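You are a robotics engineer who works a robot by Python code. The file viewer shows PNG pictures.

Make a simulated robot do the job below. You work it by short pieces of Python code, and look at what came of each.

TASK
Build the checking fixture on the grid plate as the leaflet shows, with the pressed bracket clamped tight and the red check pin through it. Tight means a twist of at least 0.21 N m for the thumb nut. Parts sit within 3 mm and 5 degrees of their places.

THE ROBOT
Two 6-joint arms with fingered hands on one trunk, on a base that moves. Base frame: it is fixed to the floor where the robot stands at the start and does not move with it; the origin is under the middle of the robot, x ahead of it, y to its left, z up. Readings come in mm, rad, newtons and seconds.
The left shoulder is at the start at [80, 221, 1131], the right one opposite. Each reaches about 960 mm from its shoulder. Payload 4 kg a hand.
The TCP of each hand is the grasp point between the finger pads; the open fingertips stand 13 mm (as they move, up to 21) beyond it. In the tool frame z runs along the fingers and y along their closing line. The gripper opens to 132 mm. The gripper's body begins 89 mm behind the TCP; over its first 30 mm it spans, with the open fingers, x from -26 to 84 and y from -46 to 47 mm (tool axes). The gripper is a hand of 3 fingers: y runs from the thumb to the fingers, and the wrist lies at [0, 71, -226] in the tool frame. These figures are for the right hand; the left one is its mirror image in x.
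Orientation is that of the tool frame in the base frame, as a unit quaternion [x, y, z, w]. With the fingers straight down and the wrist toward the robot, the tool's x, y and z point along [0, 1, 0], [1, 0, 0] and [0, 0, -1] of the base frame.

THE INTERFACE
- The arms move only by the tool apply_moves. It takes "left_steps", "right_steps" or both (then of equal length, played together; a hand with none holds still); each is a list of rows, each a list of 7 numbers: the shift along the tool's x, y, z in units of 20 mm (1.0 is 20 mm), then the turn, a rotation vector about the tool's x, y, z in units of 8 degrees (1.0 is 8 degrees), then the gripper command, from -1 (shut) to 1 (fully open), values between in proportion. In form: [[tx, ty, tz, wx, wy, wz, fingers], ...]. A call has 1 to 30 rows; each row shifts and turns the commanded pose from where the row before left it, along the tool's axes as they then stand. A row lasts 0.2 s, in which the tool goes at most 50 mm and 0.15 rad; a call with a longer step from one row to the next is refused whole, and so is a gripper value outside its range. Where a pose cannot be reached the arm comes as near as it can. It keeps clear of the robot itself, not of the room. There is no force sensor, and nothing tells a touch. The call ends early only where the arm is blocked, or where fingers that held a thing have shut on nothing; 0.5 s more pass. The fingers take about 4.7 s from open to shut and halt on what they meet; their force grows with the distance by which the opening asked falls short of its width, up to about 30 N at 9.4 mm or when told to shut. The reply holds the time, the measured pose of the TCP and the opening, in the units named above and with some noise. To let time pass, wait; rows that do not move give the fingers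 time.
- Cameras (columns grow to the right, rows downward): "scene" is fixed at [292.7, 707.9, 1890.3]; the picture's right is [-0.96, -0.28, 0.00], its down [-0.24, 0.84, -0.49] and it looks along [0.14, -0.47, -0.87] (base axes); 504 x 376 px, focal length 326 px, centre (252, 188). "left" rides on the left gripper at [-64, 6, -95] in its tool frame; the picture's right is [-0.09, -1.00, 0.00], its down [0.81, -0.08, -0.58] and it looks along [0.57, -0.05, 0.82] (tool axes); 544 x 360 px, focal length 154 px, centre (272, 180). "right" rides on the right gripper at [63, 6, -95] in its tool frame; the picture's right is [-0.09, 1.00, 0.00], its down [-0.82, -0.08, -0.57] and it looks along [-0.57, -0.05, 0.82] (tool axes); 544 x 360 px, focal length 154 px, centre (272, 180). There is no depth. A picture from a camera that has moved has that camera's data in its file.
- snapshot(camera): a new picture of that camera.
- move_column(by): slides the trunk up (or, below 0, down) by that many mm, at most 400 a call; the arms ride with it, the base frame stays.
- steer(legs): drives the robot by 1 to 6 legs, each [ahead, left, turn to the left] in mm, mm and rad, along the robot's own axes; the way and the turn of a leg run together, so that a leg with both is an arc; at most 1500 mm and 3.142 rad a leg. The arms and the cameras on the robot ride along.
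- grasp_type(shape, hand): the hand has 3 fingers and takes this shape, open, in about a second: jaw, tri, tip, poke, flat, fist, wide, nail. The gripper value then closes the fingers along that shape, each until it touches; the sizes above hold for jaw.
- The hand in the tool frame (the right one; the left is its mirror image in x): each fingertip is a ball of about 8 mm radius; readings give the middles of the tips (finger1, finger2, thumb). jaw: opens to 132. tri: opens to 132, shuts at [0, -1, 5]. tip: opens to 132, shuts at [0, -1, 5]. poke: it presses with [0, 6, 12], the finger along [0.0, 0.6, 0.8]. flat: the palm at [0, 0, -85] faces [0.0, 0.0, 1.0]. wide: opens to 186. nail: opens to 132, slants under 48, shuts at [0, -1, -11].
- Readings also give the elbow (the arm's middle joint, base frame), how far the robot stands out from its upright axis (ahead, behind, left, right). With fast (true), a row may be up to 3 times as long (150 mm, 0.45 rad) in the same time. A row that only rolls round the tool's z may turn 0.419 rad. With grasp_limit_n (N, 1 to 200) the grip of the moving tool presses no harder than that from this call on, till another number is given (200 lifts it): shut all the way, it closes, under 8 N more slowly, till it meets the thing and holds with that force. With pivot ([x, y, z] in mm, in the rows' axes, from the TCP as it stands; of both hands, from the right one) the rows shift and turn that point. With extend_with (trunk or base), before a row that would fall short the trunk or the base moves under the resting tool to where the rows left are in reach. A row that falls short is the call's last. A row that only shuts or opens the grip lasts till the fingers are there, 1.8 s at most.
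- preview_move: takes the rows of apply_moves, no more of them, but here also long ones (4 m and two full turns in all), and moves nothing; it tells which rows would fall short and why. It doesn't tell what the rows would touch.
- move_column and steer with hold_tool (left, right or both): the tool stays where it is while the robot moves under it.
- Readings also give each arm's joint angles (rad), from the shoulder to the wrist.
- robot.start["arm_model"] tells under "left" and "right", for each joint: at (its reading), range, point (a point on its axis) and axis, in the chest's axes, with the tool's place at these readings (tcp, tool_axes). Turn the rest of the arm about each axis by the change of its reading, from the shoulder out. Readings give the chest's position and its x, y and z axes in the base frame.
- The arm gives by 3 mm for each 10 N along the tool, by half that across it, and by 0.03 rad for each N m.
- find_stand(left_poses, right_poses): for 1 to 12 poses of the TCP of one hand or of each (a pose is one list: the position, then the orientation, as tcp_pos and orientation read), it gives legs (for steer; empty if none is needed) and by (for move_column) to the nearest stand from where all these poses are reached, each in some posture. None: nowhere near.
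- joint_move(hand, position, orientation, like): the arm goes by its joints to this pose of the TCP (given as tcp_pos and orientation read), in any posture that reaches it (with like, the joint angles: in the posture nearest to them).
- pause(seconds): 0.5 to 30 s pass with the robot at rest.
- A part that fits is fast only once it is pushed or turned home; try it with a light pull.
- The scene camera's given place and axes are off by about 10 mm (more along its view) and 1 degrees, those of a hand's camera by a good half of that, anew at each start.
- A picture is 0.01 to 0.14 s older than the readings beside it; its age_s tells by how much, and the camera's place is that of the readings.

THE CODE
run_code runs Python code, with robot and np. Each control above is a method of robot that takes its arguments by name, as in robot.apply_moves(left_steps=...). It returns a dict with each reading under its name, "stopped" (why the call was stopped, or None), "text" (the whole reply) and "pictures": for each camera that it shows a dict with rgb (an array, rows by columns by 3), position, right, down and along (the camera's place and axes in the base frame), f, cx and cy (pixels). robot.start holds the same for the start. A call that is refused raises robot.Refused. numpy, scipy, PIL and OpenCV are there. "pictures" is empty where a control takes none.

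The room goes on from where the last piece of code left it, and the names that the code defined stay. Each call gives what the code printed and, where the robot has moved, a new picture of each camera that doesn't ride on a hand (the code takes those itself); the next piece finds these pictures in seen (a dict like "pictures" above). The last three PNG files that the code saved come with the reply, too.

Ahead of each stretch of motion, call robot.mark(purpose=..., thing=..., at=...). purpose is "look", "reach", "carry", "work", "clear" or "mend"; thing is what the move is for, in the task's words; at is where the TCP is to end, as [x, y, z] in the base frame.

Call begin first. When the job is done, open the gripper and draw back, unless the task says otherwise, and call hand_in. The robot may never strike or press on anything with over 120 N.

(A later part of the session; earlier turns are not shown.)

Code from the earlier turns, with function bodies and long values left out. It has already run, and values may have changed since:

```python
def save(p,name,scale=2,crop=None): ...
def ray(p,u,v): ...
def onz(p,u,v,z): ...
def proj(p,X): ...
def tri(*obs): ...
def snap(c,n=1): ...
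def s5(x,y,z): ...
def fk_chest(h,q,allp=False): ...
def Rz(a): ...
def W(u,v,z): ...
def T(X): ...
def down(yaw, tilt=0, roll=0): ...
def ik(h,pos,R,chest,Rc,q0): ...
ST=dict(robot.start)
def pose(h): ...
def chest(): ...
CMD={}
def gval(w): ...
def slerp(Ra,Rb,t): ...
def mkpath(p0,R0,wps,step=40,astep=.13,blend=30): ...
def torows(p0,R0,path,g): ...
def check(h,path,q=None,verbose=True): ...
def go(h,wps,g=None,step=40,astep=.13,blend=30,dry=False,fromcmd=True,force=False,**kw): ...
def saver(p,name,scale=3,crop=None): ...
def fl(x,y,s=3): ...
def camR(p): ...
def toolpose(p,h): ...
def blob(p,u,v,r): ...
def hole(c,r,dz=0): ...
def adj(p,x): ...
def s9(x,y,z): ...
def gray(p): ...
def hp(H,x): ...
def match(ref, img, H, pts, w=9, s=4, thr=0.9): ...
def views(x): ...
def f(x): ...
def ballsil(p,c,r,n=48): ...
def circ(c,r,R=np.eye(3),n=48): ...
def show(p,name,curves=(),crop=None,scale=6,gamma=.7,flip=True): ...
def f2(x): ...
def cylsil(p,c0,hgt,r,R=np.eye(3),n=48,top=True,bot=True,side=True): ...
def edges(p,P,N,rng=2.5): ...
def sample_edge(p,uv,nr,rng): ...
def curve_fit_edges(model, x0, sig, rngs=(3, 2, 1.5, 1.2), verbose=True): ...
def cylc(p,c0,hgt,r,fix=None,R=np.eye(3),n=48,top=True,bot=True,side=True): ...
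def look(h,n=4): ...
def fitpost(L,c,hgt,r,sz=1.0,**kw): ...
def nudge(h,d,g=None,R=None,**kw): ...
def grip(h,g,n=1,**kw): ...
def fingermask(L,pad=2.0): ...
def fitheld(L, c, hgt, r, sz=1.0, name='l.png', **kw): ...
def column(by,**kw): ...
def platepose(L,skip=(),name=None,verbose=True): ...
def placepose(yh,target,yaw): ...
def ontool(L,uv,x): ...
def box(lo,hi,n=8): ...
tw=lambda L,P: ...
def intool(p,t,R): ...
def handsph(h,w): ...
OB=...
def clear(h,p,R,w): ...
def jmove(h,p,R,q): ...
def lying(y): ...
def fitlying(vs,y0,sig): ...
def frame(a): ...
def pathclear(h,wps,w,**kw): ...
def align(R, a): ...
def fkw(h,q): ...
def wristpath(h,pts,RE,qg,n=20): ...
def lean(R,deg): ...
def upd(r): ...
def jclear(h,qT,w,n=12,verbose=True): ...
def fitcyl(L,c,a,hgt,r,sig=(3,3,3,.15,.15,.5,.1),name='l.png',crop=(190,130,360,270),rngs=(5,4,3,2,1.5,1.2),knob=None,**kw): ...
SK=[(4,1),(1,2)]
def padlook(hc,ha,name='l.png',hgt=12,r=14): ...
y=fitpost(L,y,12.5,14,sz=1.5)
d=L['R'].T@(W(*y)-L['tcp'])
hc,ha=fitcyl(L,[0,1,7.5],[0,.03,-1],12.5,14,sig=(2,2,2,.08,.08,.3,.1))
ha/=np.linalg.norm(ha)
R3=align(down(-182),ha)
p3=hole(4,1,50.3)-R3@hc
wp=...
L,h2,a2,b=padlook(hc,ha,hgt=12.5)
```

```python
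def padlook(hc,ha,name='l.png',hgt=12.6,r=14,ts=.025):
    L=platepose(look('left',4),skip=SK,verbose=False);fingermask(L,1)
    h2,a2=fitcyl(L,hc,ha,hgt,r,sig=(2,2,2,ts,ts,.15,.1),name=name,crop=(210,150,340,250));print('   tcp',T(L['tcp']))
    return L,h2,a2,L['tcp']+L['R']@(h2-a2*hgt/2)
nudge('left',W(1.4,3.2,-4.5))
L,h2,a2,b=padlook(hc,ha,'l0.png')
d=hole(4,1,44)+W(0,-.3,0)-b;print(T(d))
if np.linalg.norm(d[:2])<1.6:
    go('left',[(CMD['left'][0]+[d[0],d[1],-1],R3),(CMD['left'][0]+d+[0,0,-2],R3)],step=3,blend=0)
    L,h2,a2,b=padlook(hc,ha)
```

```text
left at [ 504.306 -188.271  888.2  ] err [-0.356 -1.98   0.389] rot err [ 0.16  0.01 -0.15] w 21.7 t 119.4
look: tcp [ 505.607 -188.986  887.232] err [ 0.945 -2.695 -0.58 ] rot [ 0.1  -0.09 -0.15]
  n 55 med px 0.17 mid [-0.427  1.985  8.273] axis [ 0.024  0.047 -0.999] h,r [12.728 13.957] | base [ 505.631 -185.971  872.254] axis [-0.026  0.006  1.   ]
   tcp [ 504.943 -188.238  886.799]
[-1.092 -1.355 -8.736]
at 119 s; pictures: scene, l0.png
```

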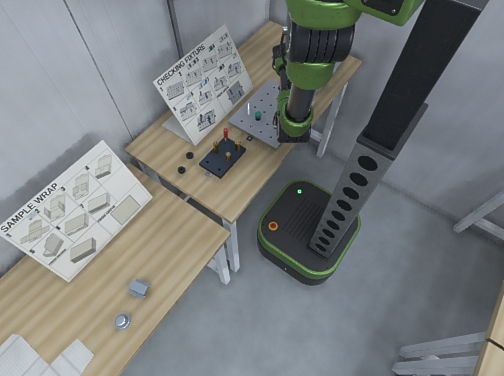

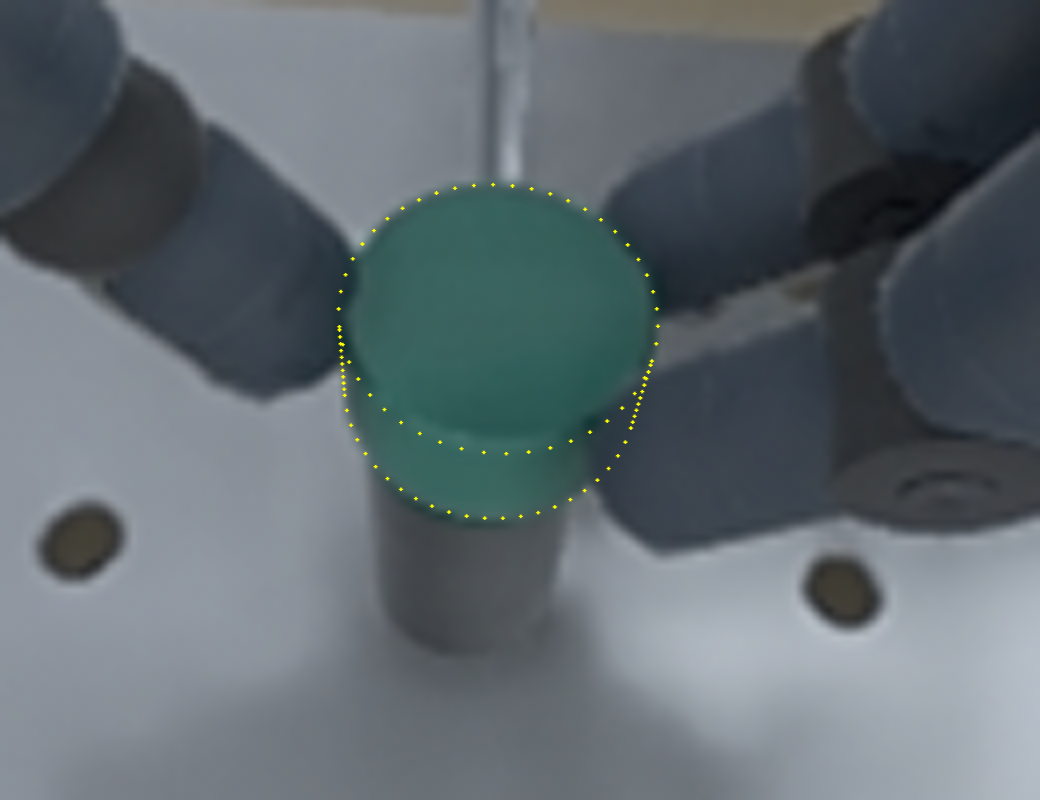

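```python
d=W(-.7,-1.1,0)
go('left',[(CMD['left'][0]+d+[0,0,-.3],R3),(CMD['left'][0]+d+[0,0,-11],R3)],step=2,blend=0)
L,h2,a2,b=padlook(hc,ha)
```

```text
left at [ 503.751 -188.793  879.6  ] err [-0.211 -1.401  2.789] rot err [ 0.05 -0.01 -0.15] w 21.7 t 121.1
look: tcp [ 503.99  -187.947  878.655] err [ 0.028 -0.556  1.844] rot [ 0.01 -0.07 -0.2 ]
  n 66 med px 0.3 mid [-0.232  2.138  7.509] axis [ 0.078  0.074 -0.994] h,r [12.907 13.914] | base [ 504.915 -186.241  864.54 ] axis [-0.078  0.038  0.996]
   tcp [ 504.087 -188.422  878.388]
at 121 s; pictures: scene, l.png
```

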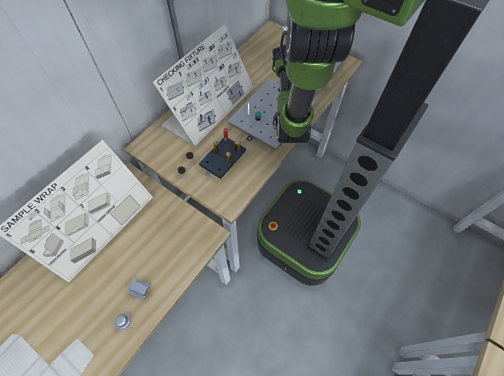

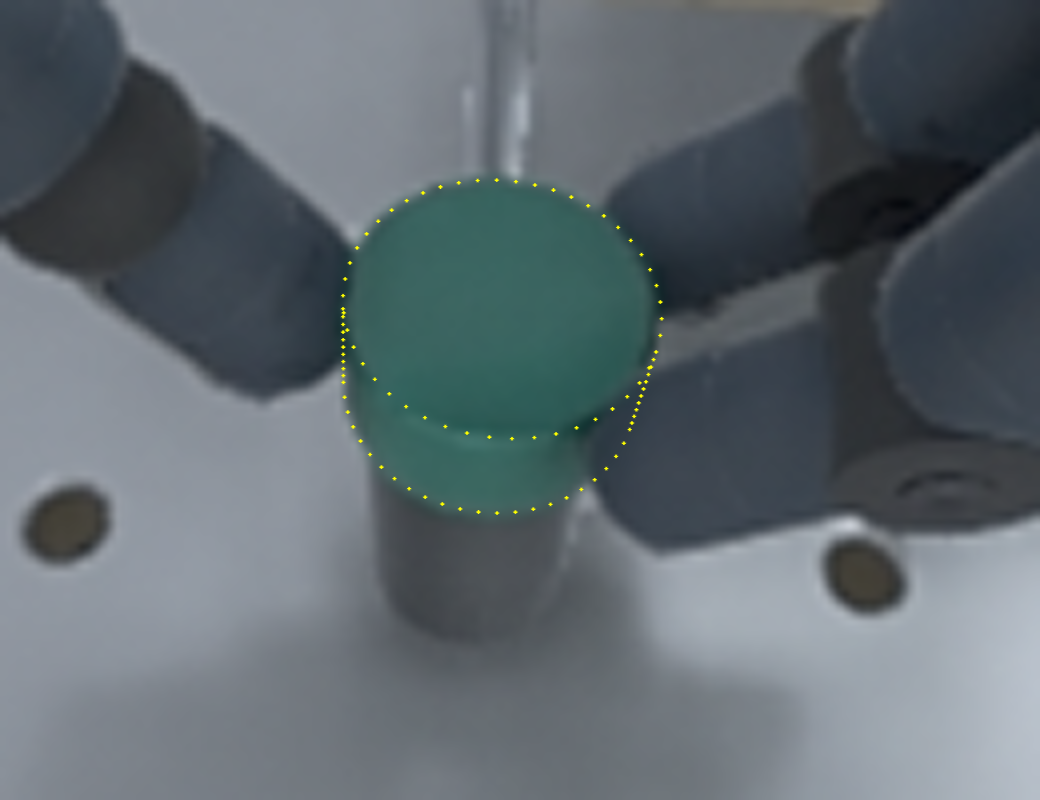

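```python
robot.mark(purpose='clear',thing='second green pad',at=(p3+[0,0,45]).tolist())
grip('left',gval(38))
L,h2,a2,b=padlook(h2,ha,'l0.png')
assert abs(b[2]-864)<1.6
OB['bt']=(*T(hole(4,1))[:2],877,14)
RB=down(-138,0,2.5);pB=W(586.5,203.7,858)-RB@[0,3,4.3]
p0_=CMD['left'][0]
wp=[(p0_+W(0,0,40),R3),(W(540,-20,922),down(-160)),(W(578,140,928),down(-143)),(pB+W(0,0,62),RB),(pB+W(0,0,25),RB)]
print(pathclear('left',wp,38,blend=15),clear('left',pB,RB,36))
robot.mark(purpose='reach',thing='tall brass pin',at=pB.tolist())
r=go('left',wp,blend=15)
L=look('left',6)
y=fitpost(L,[586.5,203.7,817.5],56,10,sz=1)
show(L,'l.png',[cylc(L,W(*y),56,10)[1]],(150,80,400,290),5)
```

```text
w 38.5 [[-11.9, 27.2, 4.7], [12.3, 26.7, 5.5], [0.4, -28.5, 3.4]] t 122.3
look: tcp [ 503.847 -187.473  877.322] err [-0.114 -0.082  0.511] rot [ 0.1  -0.01 -0.12]
  n 85 med px 0.11 mid [-0.502  0.604  6.93 ] axis [-0.002  0.045 -0.999] h,r [12.714 13.966] | base [ 504.31  -186.947  863.661] axis [0.    0.004 1.   ]
   tcp [ 503.77  -187.789  876.916]
{'bt': (5.0, 24), 'red': (19.3, 24), 'br1': (8.9, 0), 'br2': (22.8, 12)} {'red': (19.4, 30), 'br1': (8.1, 0), 'br2': (15.7, 15)}
left at [584.944 204.176 888.9  ] err [-3.687  2.843  1.735] rot err [-0.2   0.25  0.27] w 38.4 t 125.3
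look: tcp [586.47  204.651 889.916] err [-2.161  3.317  2.751] rot [-0.22  0.15  0.05]
  n 87 med px 0.2 post [587.961 203.863 820.902] in tool [-0.887 -4.517 68.88 ]
at 125 s; pictures: scene, l0.png, l.png
```

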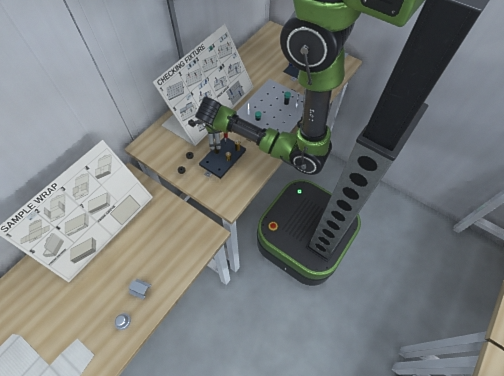

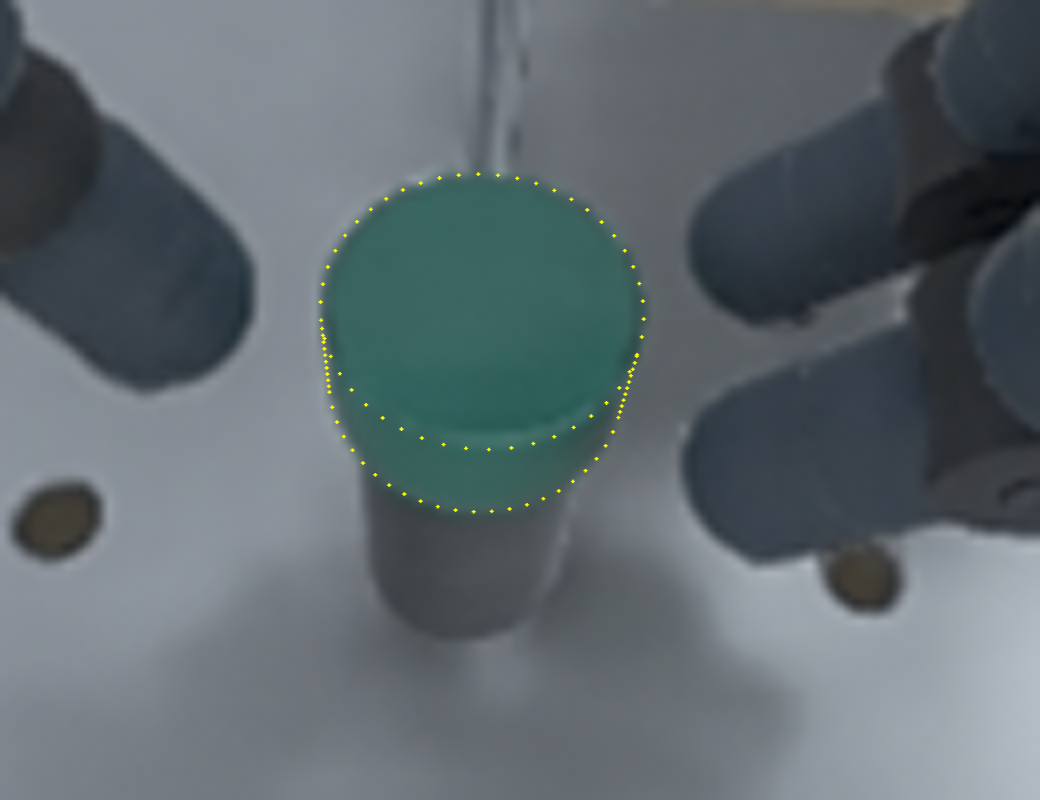

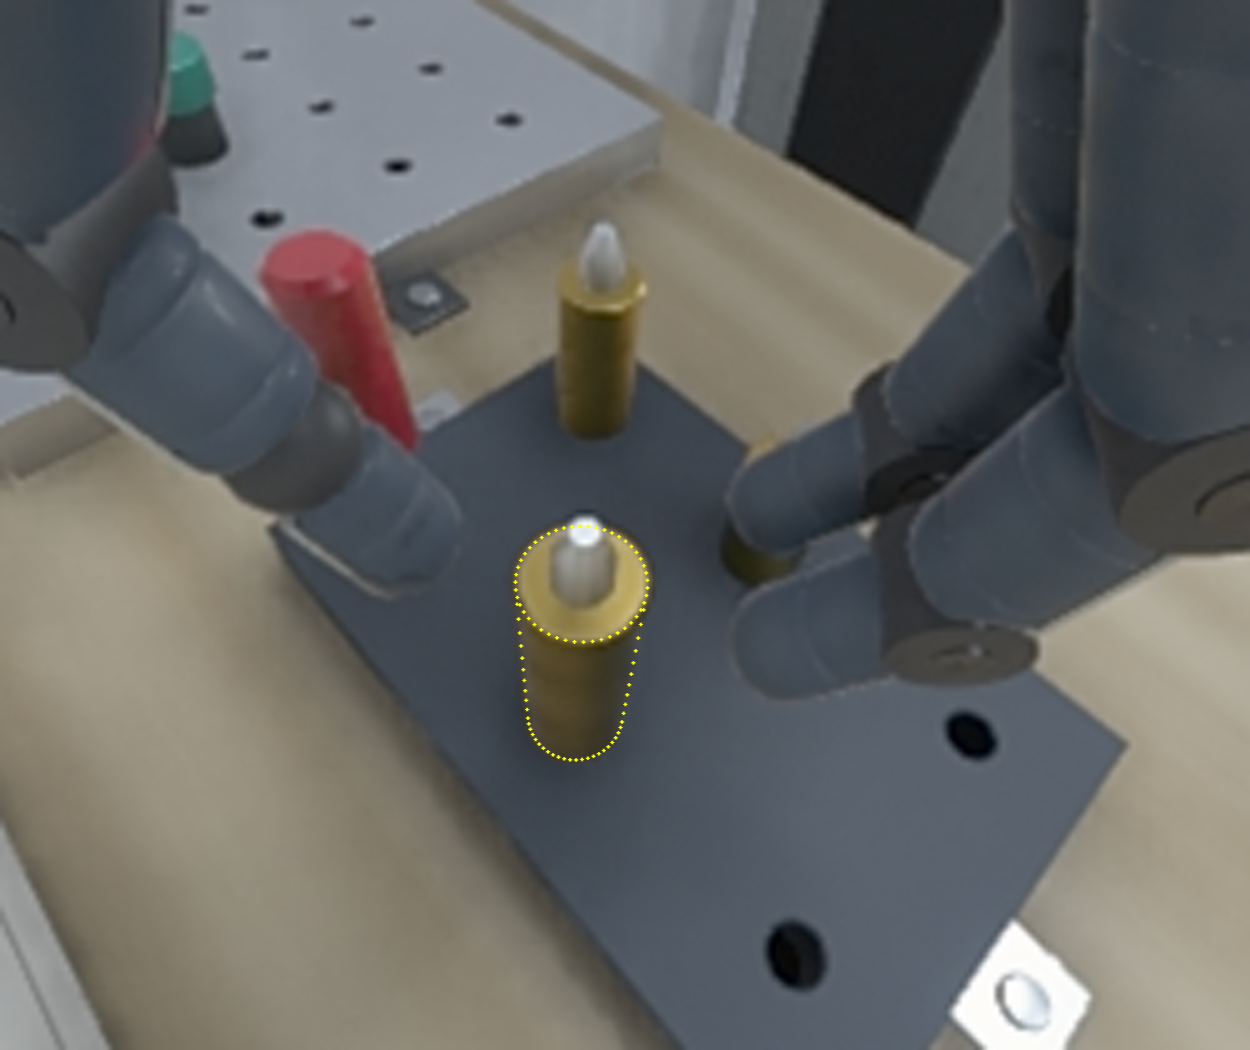

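```python
nudge('left',W(2.5,-3.4,-31),step=12,g=gval(30))
L=look('left',4);y=fitpost(L,[586.7,203.5,818.5],56,10,sz=.4)
d=L['R'].T@(W(*y)+[0,0,35]-L['tcp']);print(d)
assert abs(d[0])<2 and abs(d[1]-3)<2
grip('left',-1,grasp_limit_n=10)
robot.mark(purpose='carry',thing='tall brass pin',at=hole(5,2,40).tolist())
nudge('left',[0,0,25],step=7)
L=look('left',6);fingermask(L);print(L['tips'])
hc,ha=fitcyl(L,[0,3,11],[0,.04,-1],56,10,sig=(1,2,2,.05,.05,.3,.1))
```

```text
left at [590.961 198.172 856.6  ] err [-0.17   0.238  0.435] rot err [-0.15  0.15  0.26] w 28.4 t 126.5
look: tcp [591.158 198.368 856.867] err [0.027 0.434 0.702] rot [-0.1   0.08  0.01]
  n 86 med px 0.31 post [586.928 203.054 819.172] in tool [-0.075  4.675 37.933]
[0.001 6.19  2.966]
Traceback (most recent call last):
  File "code72", line 5, in <module>
    assert abs(d[0])<2 and abs(d[1]-3)<2
           ^^^^^^^^^^^^^^^^^^^^^^^^^^^^^
AssertionError
at 126 s; pictures: scene
```

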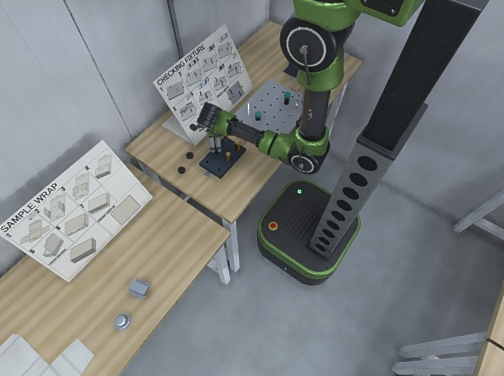

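```python
nudge('left',L['R']@[0,2.6,0],g=gval(22))
grip('left',-1,grasp_limit_n=10)
robot.mark(purpose='carry',thing='tall brass pin',at=hole(5,2,40).tolist())
L=look('left',4);fingermask(L)
hc,ha=fitcyl(L,[0,3,11],[0,.04,-1],56,10,sig=(1,2,2,.05,.05,.3,.1),name='l0.png',crop=(210,130,340,250))
nudge('left',[0,0,25],step=7)
L=look('left',6);fingermask(L);print(L['tips'])
hc,ha=fitcyl(L,hc,ha,56,10,sig=(1,2,2,.05,.05,.3,.1),crop=(210,130,340,250))
```

```text
left at [589.072 200.145 857.6  ] err [-0.321  0.281  1.322] rot err [-0.15  0.15  0.26] w 23.0 t 127.3
w 10.3 [[-11.9, 13.2, 4.2], [12.7, 15.5, 6.1], [0.0, -12.7, 3.6]] t 128.5
look: tcp [591.31  202.457 857.979] err [1.917 2.593 1.701] rot [-0.04  0.15  0.05]
  n 71 med px 0.19 mid [0.279 3.142 8.809] axis [ 0.011  0.047 -0.999] h,r [56.121  9.959] | base [588.943 205.002 821.261] axis [-0.008 -0.004  1.   ]
left at [589.67  200.256 882.2  ] err [0.277 0.392 0.922] rot err [0.01 0.11 0.15] w 11.3 t 129.7
look: tcp [590.465 200.98  882.509] err [1.072 1.117 1.231] rot [-0.11 -0.01  0.04]
[[-11.9  13.2   4.2]
 [ 12.3  15.2   4.7]
 [  0.  -12.7   3.6]]
  n 72 med px 0.21 mid [-0.341  3.252  8.236] axis [ 0.017  0.049 -0.999] h,r [56.158  9.951] | base [588.757 204.015 846.342] axis [-0.016 -0.005  1.   ]
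at 130 s; pictures: scene, l0.png, l.png
```

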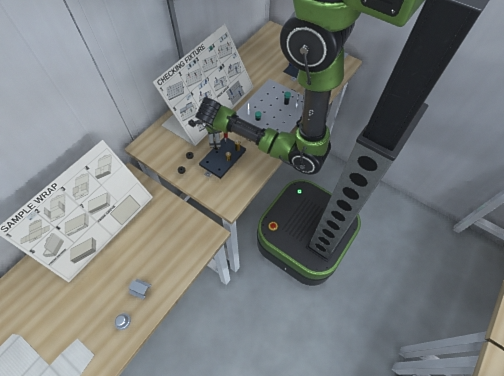

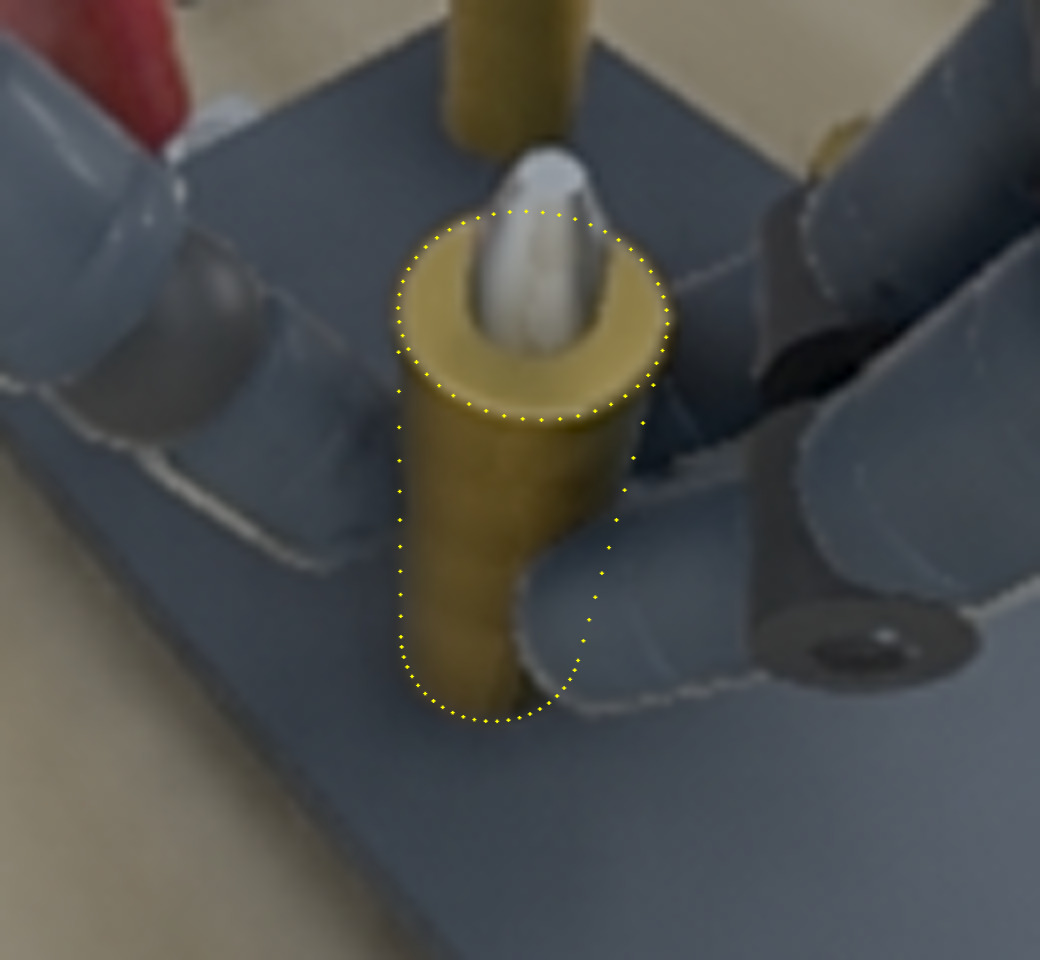

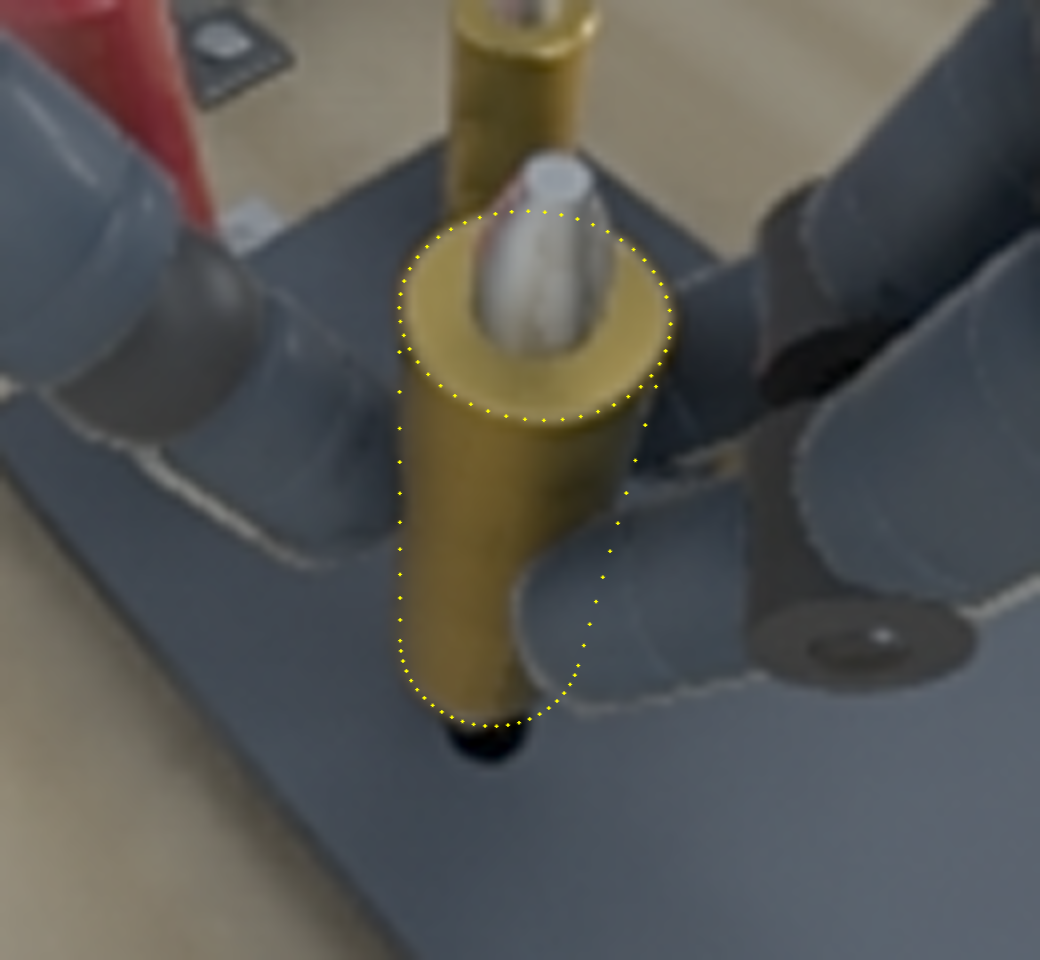

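```python
hc=np.array([.5,3.1,9.8]);ha=np.array([.01,.049,-1]);ha/=np.linalg.norm(ha)
R3=align(down(-180),ha);p3=hole(5,2,28)-R3@hc
p0_=CMD['left'][0]
wp=[(p0_+W(-8,0,55),RB),(W(558,140,950),down(-145,0,2.5)),(W(553,-40,935),down(-162,0,2.5)),(p3+W(0,30,55),R3),(p3+W(0,0,40),R3),(p3+W(0,0,23),R3)]
print(pathclear('left',wp,11,blend=15),clear('left',p3,R3,34))
r=go('left',wp,blend=15,step=20)
def pinlook(hc,ha,hgt,r=10,name='l.png'):
    L=platepose(look('left',4),skip=SK,verbose=False);fingermask(L)
    h2,a2=fitcyl(L,hc,ha,hgt,r,sig=(.7,2,1,.03,.03,.3,.1),name=name,crop=(200,120,350,260));print('   tcp',T(L['tcp']))
    return L,h2,a2,L['tcp']+L['R']@(h2-a2*(hgt/2+14))
L,h2,a2,b=pinlook(hc,ha,56);print(T(hole(5,2)-b))
```

```text
{'red': (24.0, 28), 'br1': (-3.5, 0)} {'plate': (22.2, 24), 'bt': (18.1, 17)}
left at [ 556.754 -242.61   879.3  ] err [ 1.116 -2.517 -0.913] rot err [ 0.24 -0.03 -0.17] w 10.6 t 135.5
look: tcp [ 556.863 -242.473  878.687] err [ 1.224 -2.379 -1.526] rot [ 0.24 -0.15 -0.24]
  n 71 med px 0.24 mid [0.393 2.699 9.347] axis [ 0.012  0.036 -0.999] h,r [56.051 10.025] | base [ 556.005 -238.185  841.198] axis [-0.003 -0.019  1.   ]
   tcp [ 556.402 -241.913  878.401]
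[-1.     1.407 -7.645]
at 135 s; pictures: scene, l.png
```

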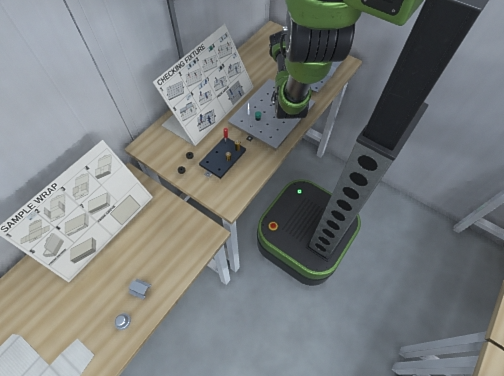

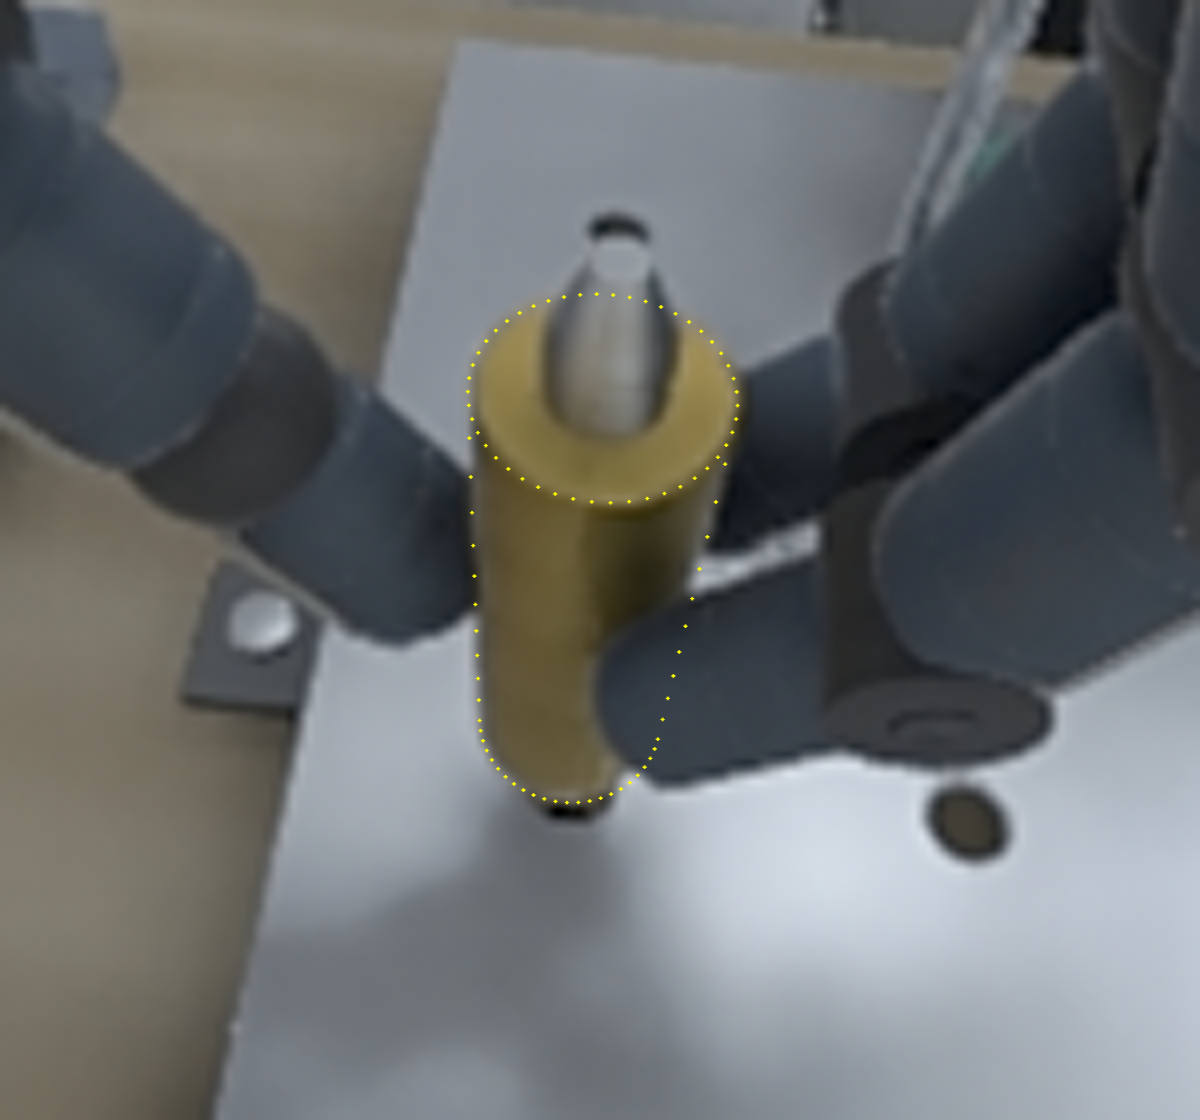

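```python
OB.pop('br1')
def insert(hl,hc,ha,hgt,first):
    nudge('left',first)
    L,h2,a2,b=pinlook(hc,ha,hgt,name=None);d=hl-b;print('off',T(d))
    if np.linalg.norm(d[:2])>1.8: return False
    p,R=CMD['left'];dd=np.r_[d[:2]*.8,0];z0=L['tcp'][2]
    go('left',[(p+dd+[0,0,-.5],R),(p+dd+[0,0,-10],R)],step=3,blend=0)
    L,h3,a3,b=pinlook(hc,ha,hgt,name='l0.png')
    if np.linalg.norm(a3-a2)>.07 or z0-L['tcp'][2]<8 or abs(h3[2]-h2[2])>2: return False
    nudge('left',[0,0,-(b[2]+14-hl[2])-2],step=4)
    L,h3,a3,b=pinlook(hc,ha,hgt);return True
print(insert(hole(5,2),h2,a2,56,W(-.7,.8,-2)))
```

```text
left at [ 556.139 -242.089  878.   ] err [ 1.2   -2.796 -0.213] rot err [ 0.26 -0.14 -0.17] w 10.6 t 136.0
look: tcp [ 556.019 -239.671  878.263] err [ 1.081 -0.378  0.051] rot [ 0.24 -0.26 -0.23]
  n 72 med px 0.27 mid [0.206 2.708 9.034] axis [ 0.012  0.036 -0.999] h,r [56.064 10.013] | base [ 555.345 -236.914  839.836] axis [-0.004 -0.019  1.   ]
   tcp [ 555.508 -240.633  876.733]
off [-0.356  0.137 -6.289]
left at [ 556.736 -239.637  868.   ] err [ 2.083 -0.453 -0.213] rot err [ 0.26 -0.14 -0.17] w 10.6 t 137.3
look: tcp [ 555.922 -238.198  868.433] err [1.268 0.986 0.22 ] rot [ 0.29 -0.11 -0.28]
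  n 71 med px 0.1 mid [0.471 2.505 9.286] axis [ 0.015  0.049 -0.999] h,r [55.997  9.999] | base [ 554.992 -236.499  830.433] axis [-0.006 -0.004  1.   ]
   tcp [ 555.36  -239.601  867.567]
left at [ 555.634 -240.996  857.5  ] err [ 0.981 -1.812  2.137] rot err [ 0.26 -0.14 -0.17] w 10.6 t 138.3
look: tcp [ 556.321 -238.901  858.594] err [1.668 0.283 3.231] rot [ 0.12 -0.06 -0.31]
  n 72 med px 0.2 mid [0.464 2.704 8.718] axis [ 0.013  0.045 -0.999] h,r [56.087  9.998] | base [ 554.922 -236.388  821.063] axis [-0.003 -0.006  1.   ]
   tcp [ 555.363 -239.716  857.668]
True
at 138 s; pictures: scene, l0.png, l.png
```

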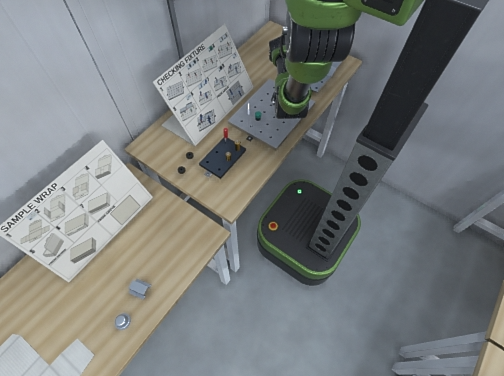

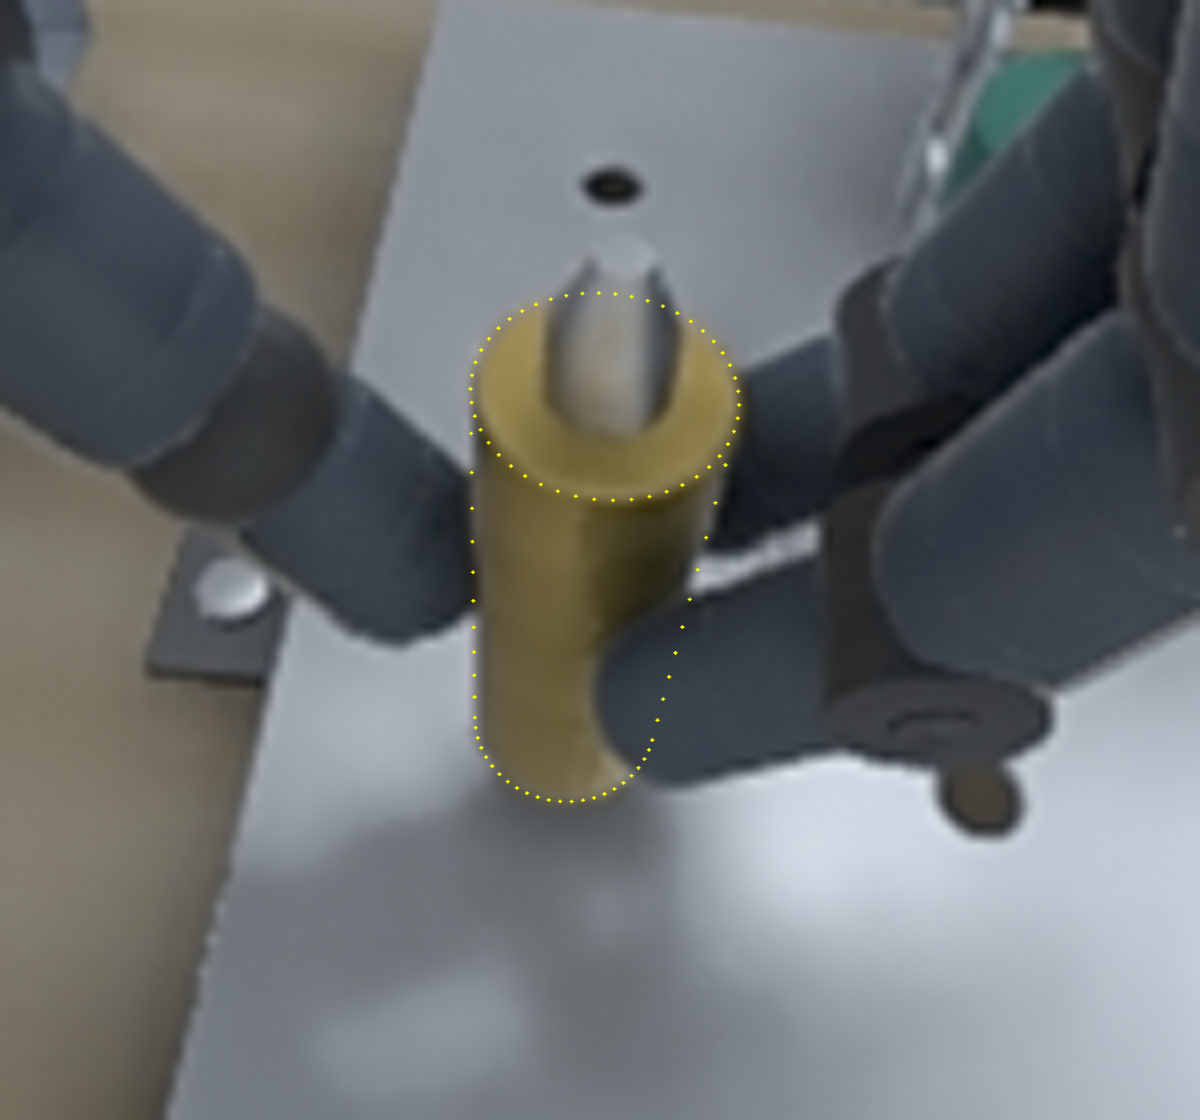

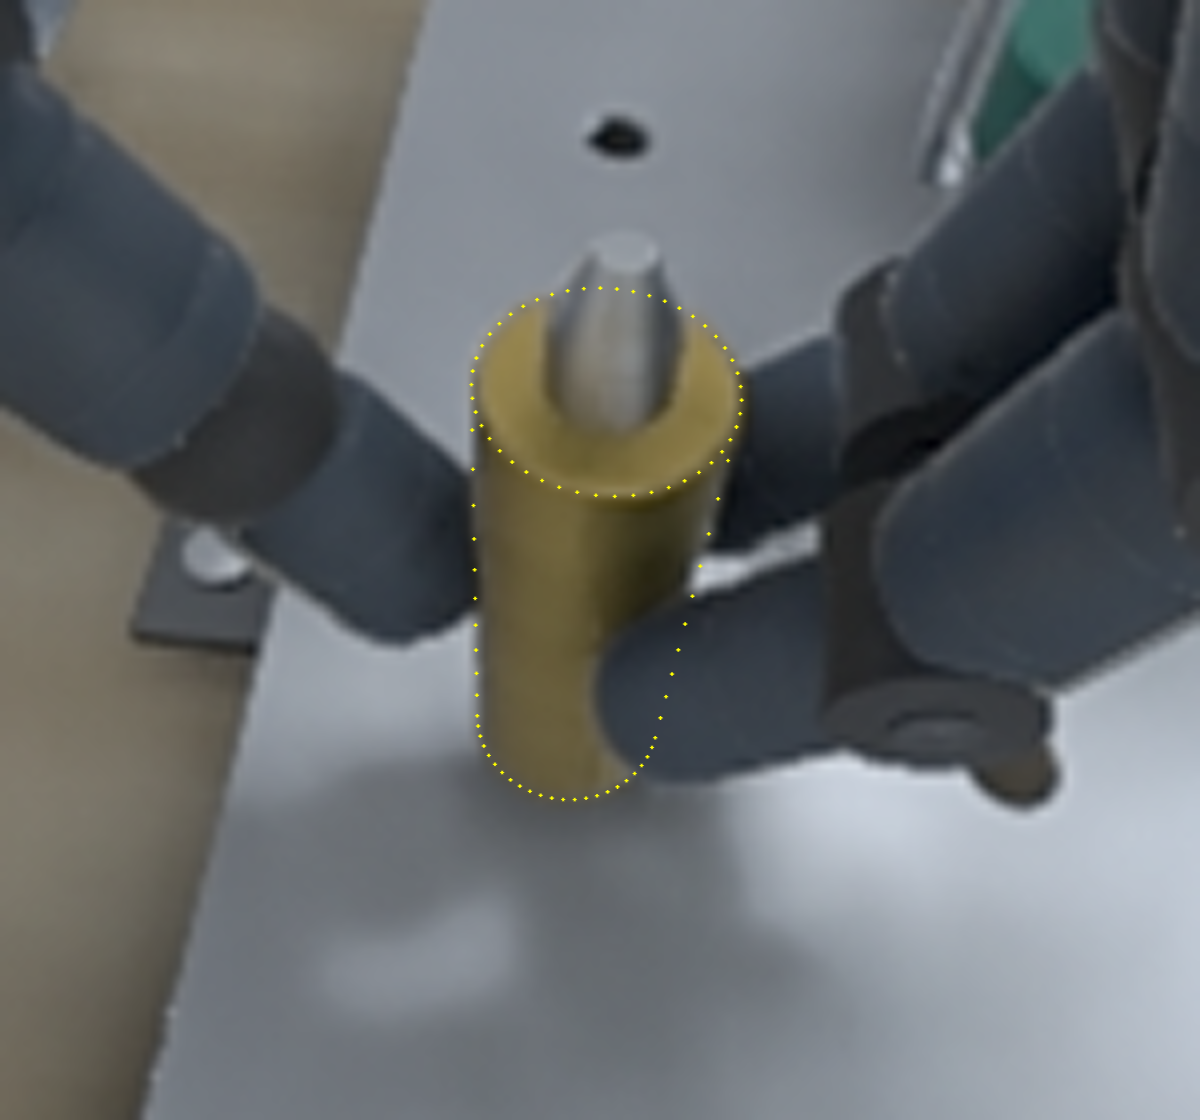

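```python
robot.mark(purpose='clear',thing='tall brass pin',at=(p3+[0,0,60]).tolist())
grip('left',gval(36))
OB['p2']=(*T(hole(5,2))[:2],890,10);SK.append((5,2))
RB=down(-135,0,2.7);pB=W(526.2,203.3,838)-RB@[0,3,4.3]
p0_=CMD['left'][0]
wp=[(p0_+W(0,0,66),R3),(W(545,-20,922),lean(down(-160),3)),(W(530,140,912),lean(down(-140),7)),(pB+W(0,0,58),lean(RB,5)),(pB+W(0,0,25),RB)]
print(pathclear('left',wp,36,blend=15),clear('left',pB,RB,36));go('left',wp,blend=15,dry=True)
robot.mark(purpose='reach',thing='short brass pin',at=pB.tolist())
r=go('left',wp,blend=15);assert not r['stopped']
L=look('left',4);y=fitpost(L,[526.2,203.3,819],32,10,sz=.5)
assert np.linalg.norm(y[:2]-[526.2,203.3])<3
go('left',[(pB,RB)],step=10,g=gval(27))
L=look('left',4);y=fitpost(L,[526.2,203.3,819],32,10,sz=.5)
d=L['R'].T@(W(*y)+[0,0,19]-L['tcp']);print(d)
show(L,'l.png',[cylc(L,W(*y),32,10)[1]],(150,80,400,290),4)
```

```text
w 34.7 [[-11.6, 26.2, 6.5], [11.7, 24.3, 5.6], [0.2, -26.5, 4.2]] t 139.5
{'bt': (17.5, 16), 'p2': (8.7, 0), 'br3': (13.1, 24), 'red': (17.5, 31), 'br2': (8.1, 0)} {'rack': (8.6, 24), 'red': (11.7, 32), 'br2': (8.1, 0), 'br3': (20.3, 31)}
plan 14 rows; margin 0.51 err 0 q [ 0.179 -0.386  0.     1.969  0.557 -1.227  2.086]
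every row is in reach
left fingertips at the last pose, as now bent (base frame): [[565.0, 37.0, 862.0], [544.0, 26.0, 862.0], [576.0, -16.0, 862.0]]
left at [528.241 202.374 868.5  ] err [-0.221  1.336  1.346] rot err [0.04 0.14 0.18] w 34.7 t 143.6
look: tcp [527.493 202.441 869.272] err [-0.969  1.403  2.118] rot [-0.    0.06  0.23]
  n 83 med px 0.18 post [526.67  202.663 821.246] in tool [ 0.384 -1.559 48.007]
left at [529.01  202.015 841.4  ] err [ 0.548  0.977 -0.754] rot err [0.04 0.14 0.18] w 25.9 t 144.6
look: tcp [528.71  203.508 841.982] err [ 0.248  2.47  -0.172] rot [0.09 0.04 0.07]
  n 82 med px 0.2 post [527.832 204.628 820.355] in tool [-0.16   0.359 21.67 ]
[-0.172  1.283  2.692]
at 145 s; pictures: scene, l.png
```

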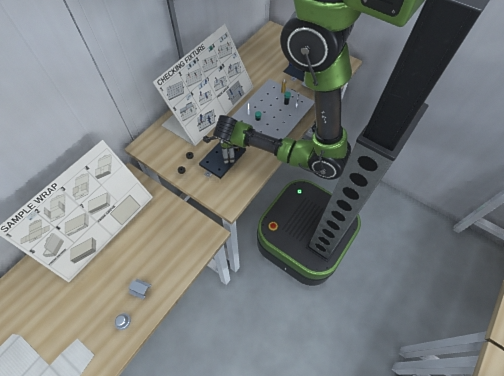

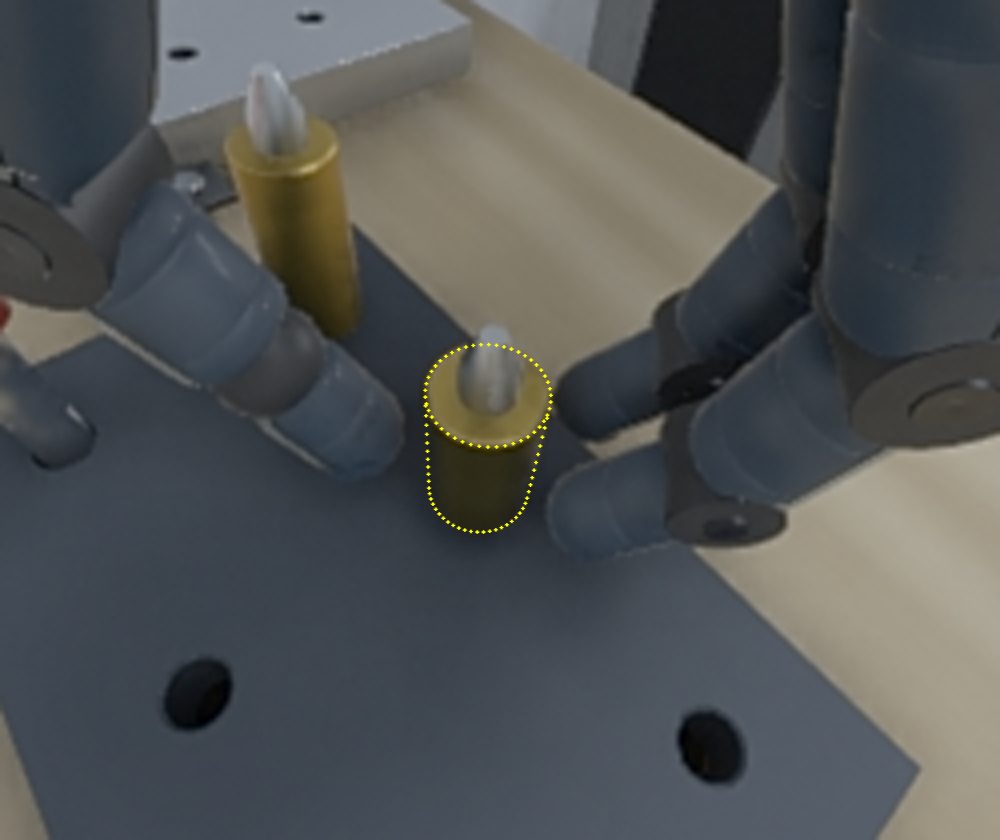

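```python
grip('left',-1,grasp_limit_n=10)
robot.mark(purpose='carry',thing='short brass pin',at=hole(0,1,23).tolist())
nudge('left',[0,0,25],step=7)
L=look('left',6);fingermask(L);print(L['tips'])
hc,ha=fitcyl(L,[0,2,6.5],[0,.045,-1],32,10,sig=(.7,2,1,.04,.04,.3,.1),name='l0.png',crop=(210,130,340,250))
assert 8<ST['left_width']<14 and abs(ha[1])<.12
OB.pop('br2')
R3=align(down(-162),ha);p3=hole(0,1,16)-R3@hc
p0_=CMD['left'][0]
wp=[(p0_+W(0,0,62),lean(RB,7)),(W(525,125,932),lean(down(-145,0,2.5),7)),(p3+W(3,25,62),lean(R3,2)),(p3+W(0,0,42),R3),(p3+W(0,0,23),R3)]
print(pathclear('left',wp,11,blend=15),clear('left',p3,R3,34));go('left',wp,blend=15,dry=True)
r=go('left',wp,blend=15,step=20);assert not r['stopped']
L,h2,a2,b=pinlook(hc,ha,32);print(T(hole(0,1)-b))
```

```text
w 10.5 [[-11.6, 12.3, 4.6], [12.1, 14.1, 5.9], [0.0, -13.1, 4.7]] t 146.1
left at [529.164 201.007 868.1  ] err [ 0.702 -0.031  0.946] rot err [0.1  0.05 0.18] w 11.1 t 147.3
look: tcp [529.99  201.903 867.823] err [1.528 0.865 0.669] rot [0.03 0.04 0.03]
[[-11.9  10.9   4.8]
 [ 11.9  13.9   4.9]
 [  0.  -13.1   4.7]]
  n 66 med px 0.2 mid [0.515 2.047 4.872] axis [ 0.014  0.07  -0.997] h,r [32.13  10.027] | base [528.422 203.051 846.996] axis [-0.025  0.006  1.   ]
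{} {'table': (24.2, 24), 'plate': (4.7, 24), 'bs': (14.2, 29)}
plan 7 rows; margin 0.46 err 0 q [-0.532 -0.284  0.     1.885  0.45  -1.149  2.335]
every row is in reach
left fingertips at the last pose, as now bent (base frame): [[489.0, -151.0, 859.0], [465.0, -148.0, 859.0], [476.0, -176.0, 858.0]]
left at [505.478   9.667 862.6  ] err [ 1.674 -1.209 -0.69 ] rot err [-0.05  0.06  0.28] w 11.6 t 150.8
look: tcp [505.689  10.405 862.953] err [ 1.885 -0.471 -0.337] rot [-0.06 -0.15  0.21]
  n 63 med px 0.18 mid [0.166 2.203 4.664] axis [ 0.009  0.051 -0.999] h,r [32.128 10.015] | base [503.422  13.195 842.178] axis [ 0.01  -0.017  1.   ]
   tcp [504.588  10.592 862.735]
[-0.766 -0.472 -8.664]
at 151 s; pictures: scene, l0.png, l.png
```

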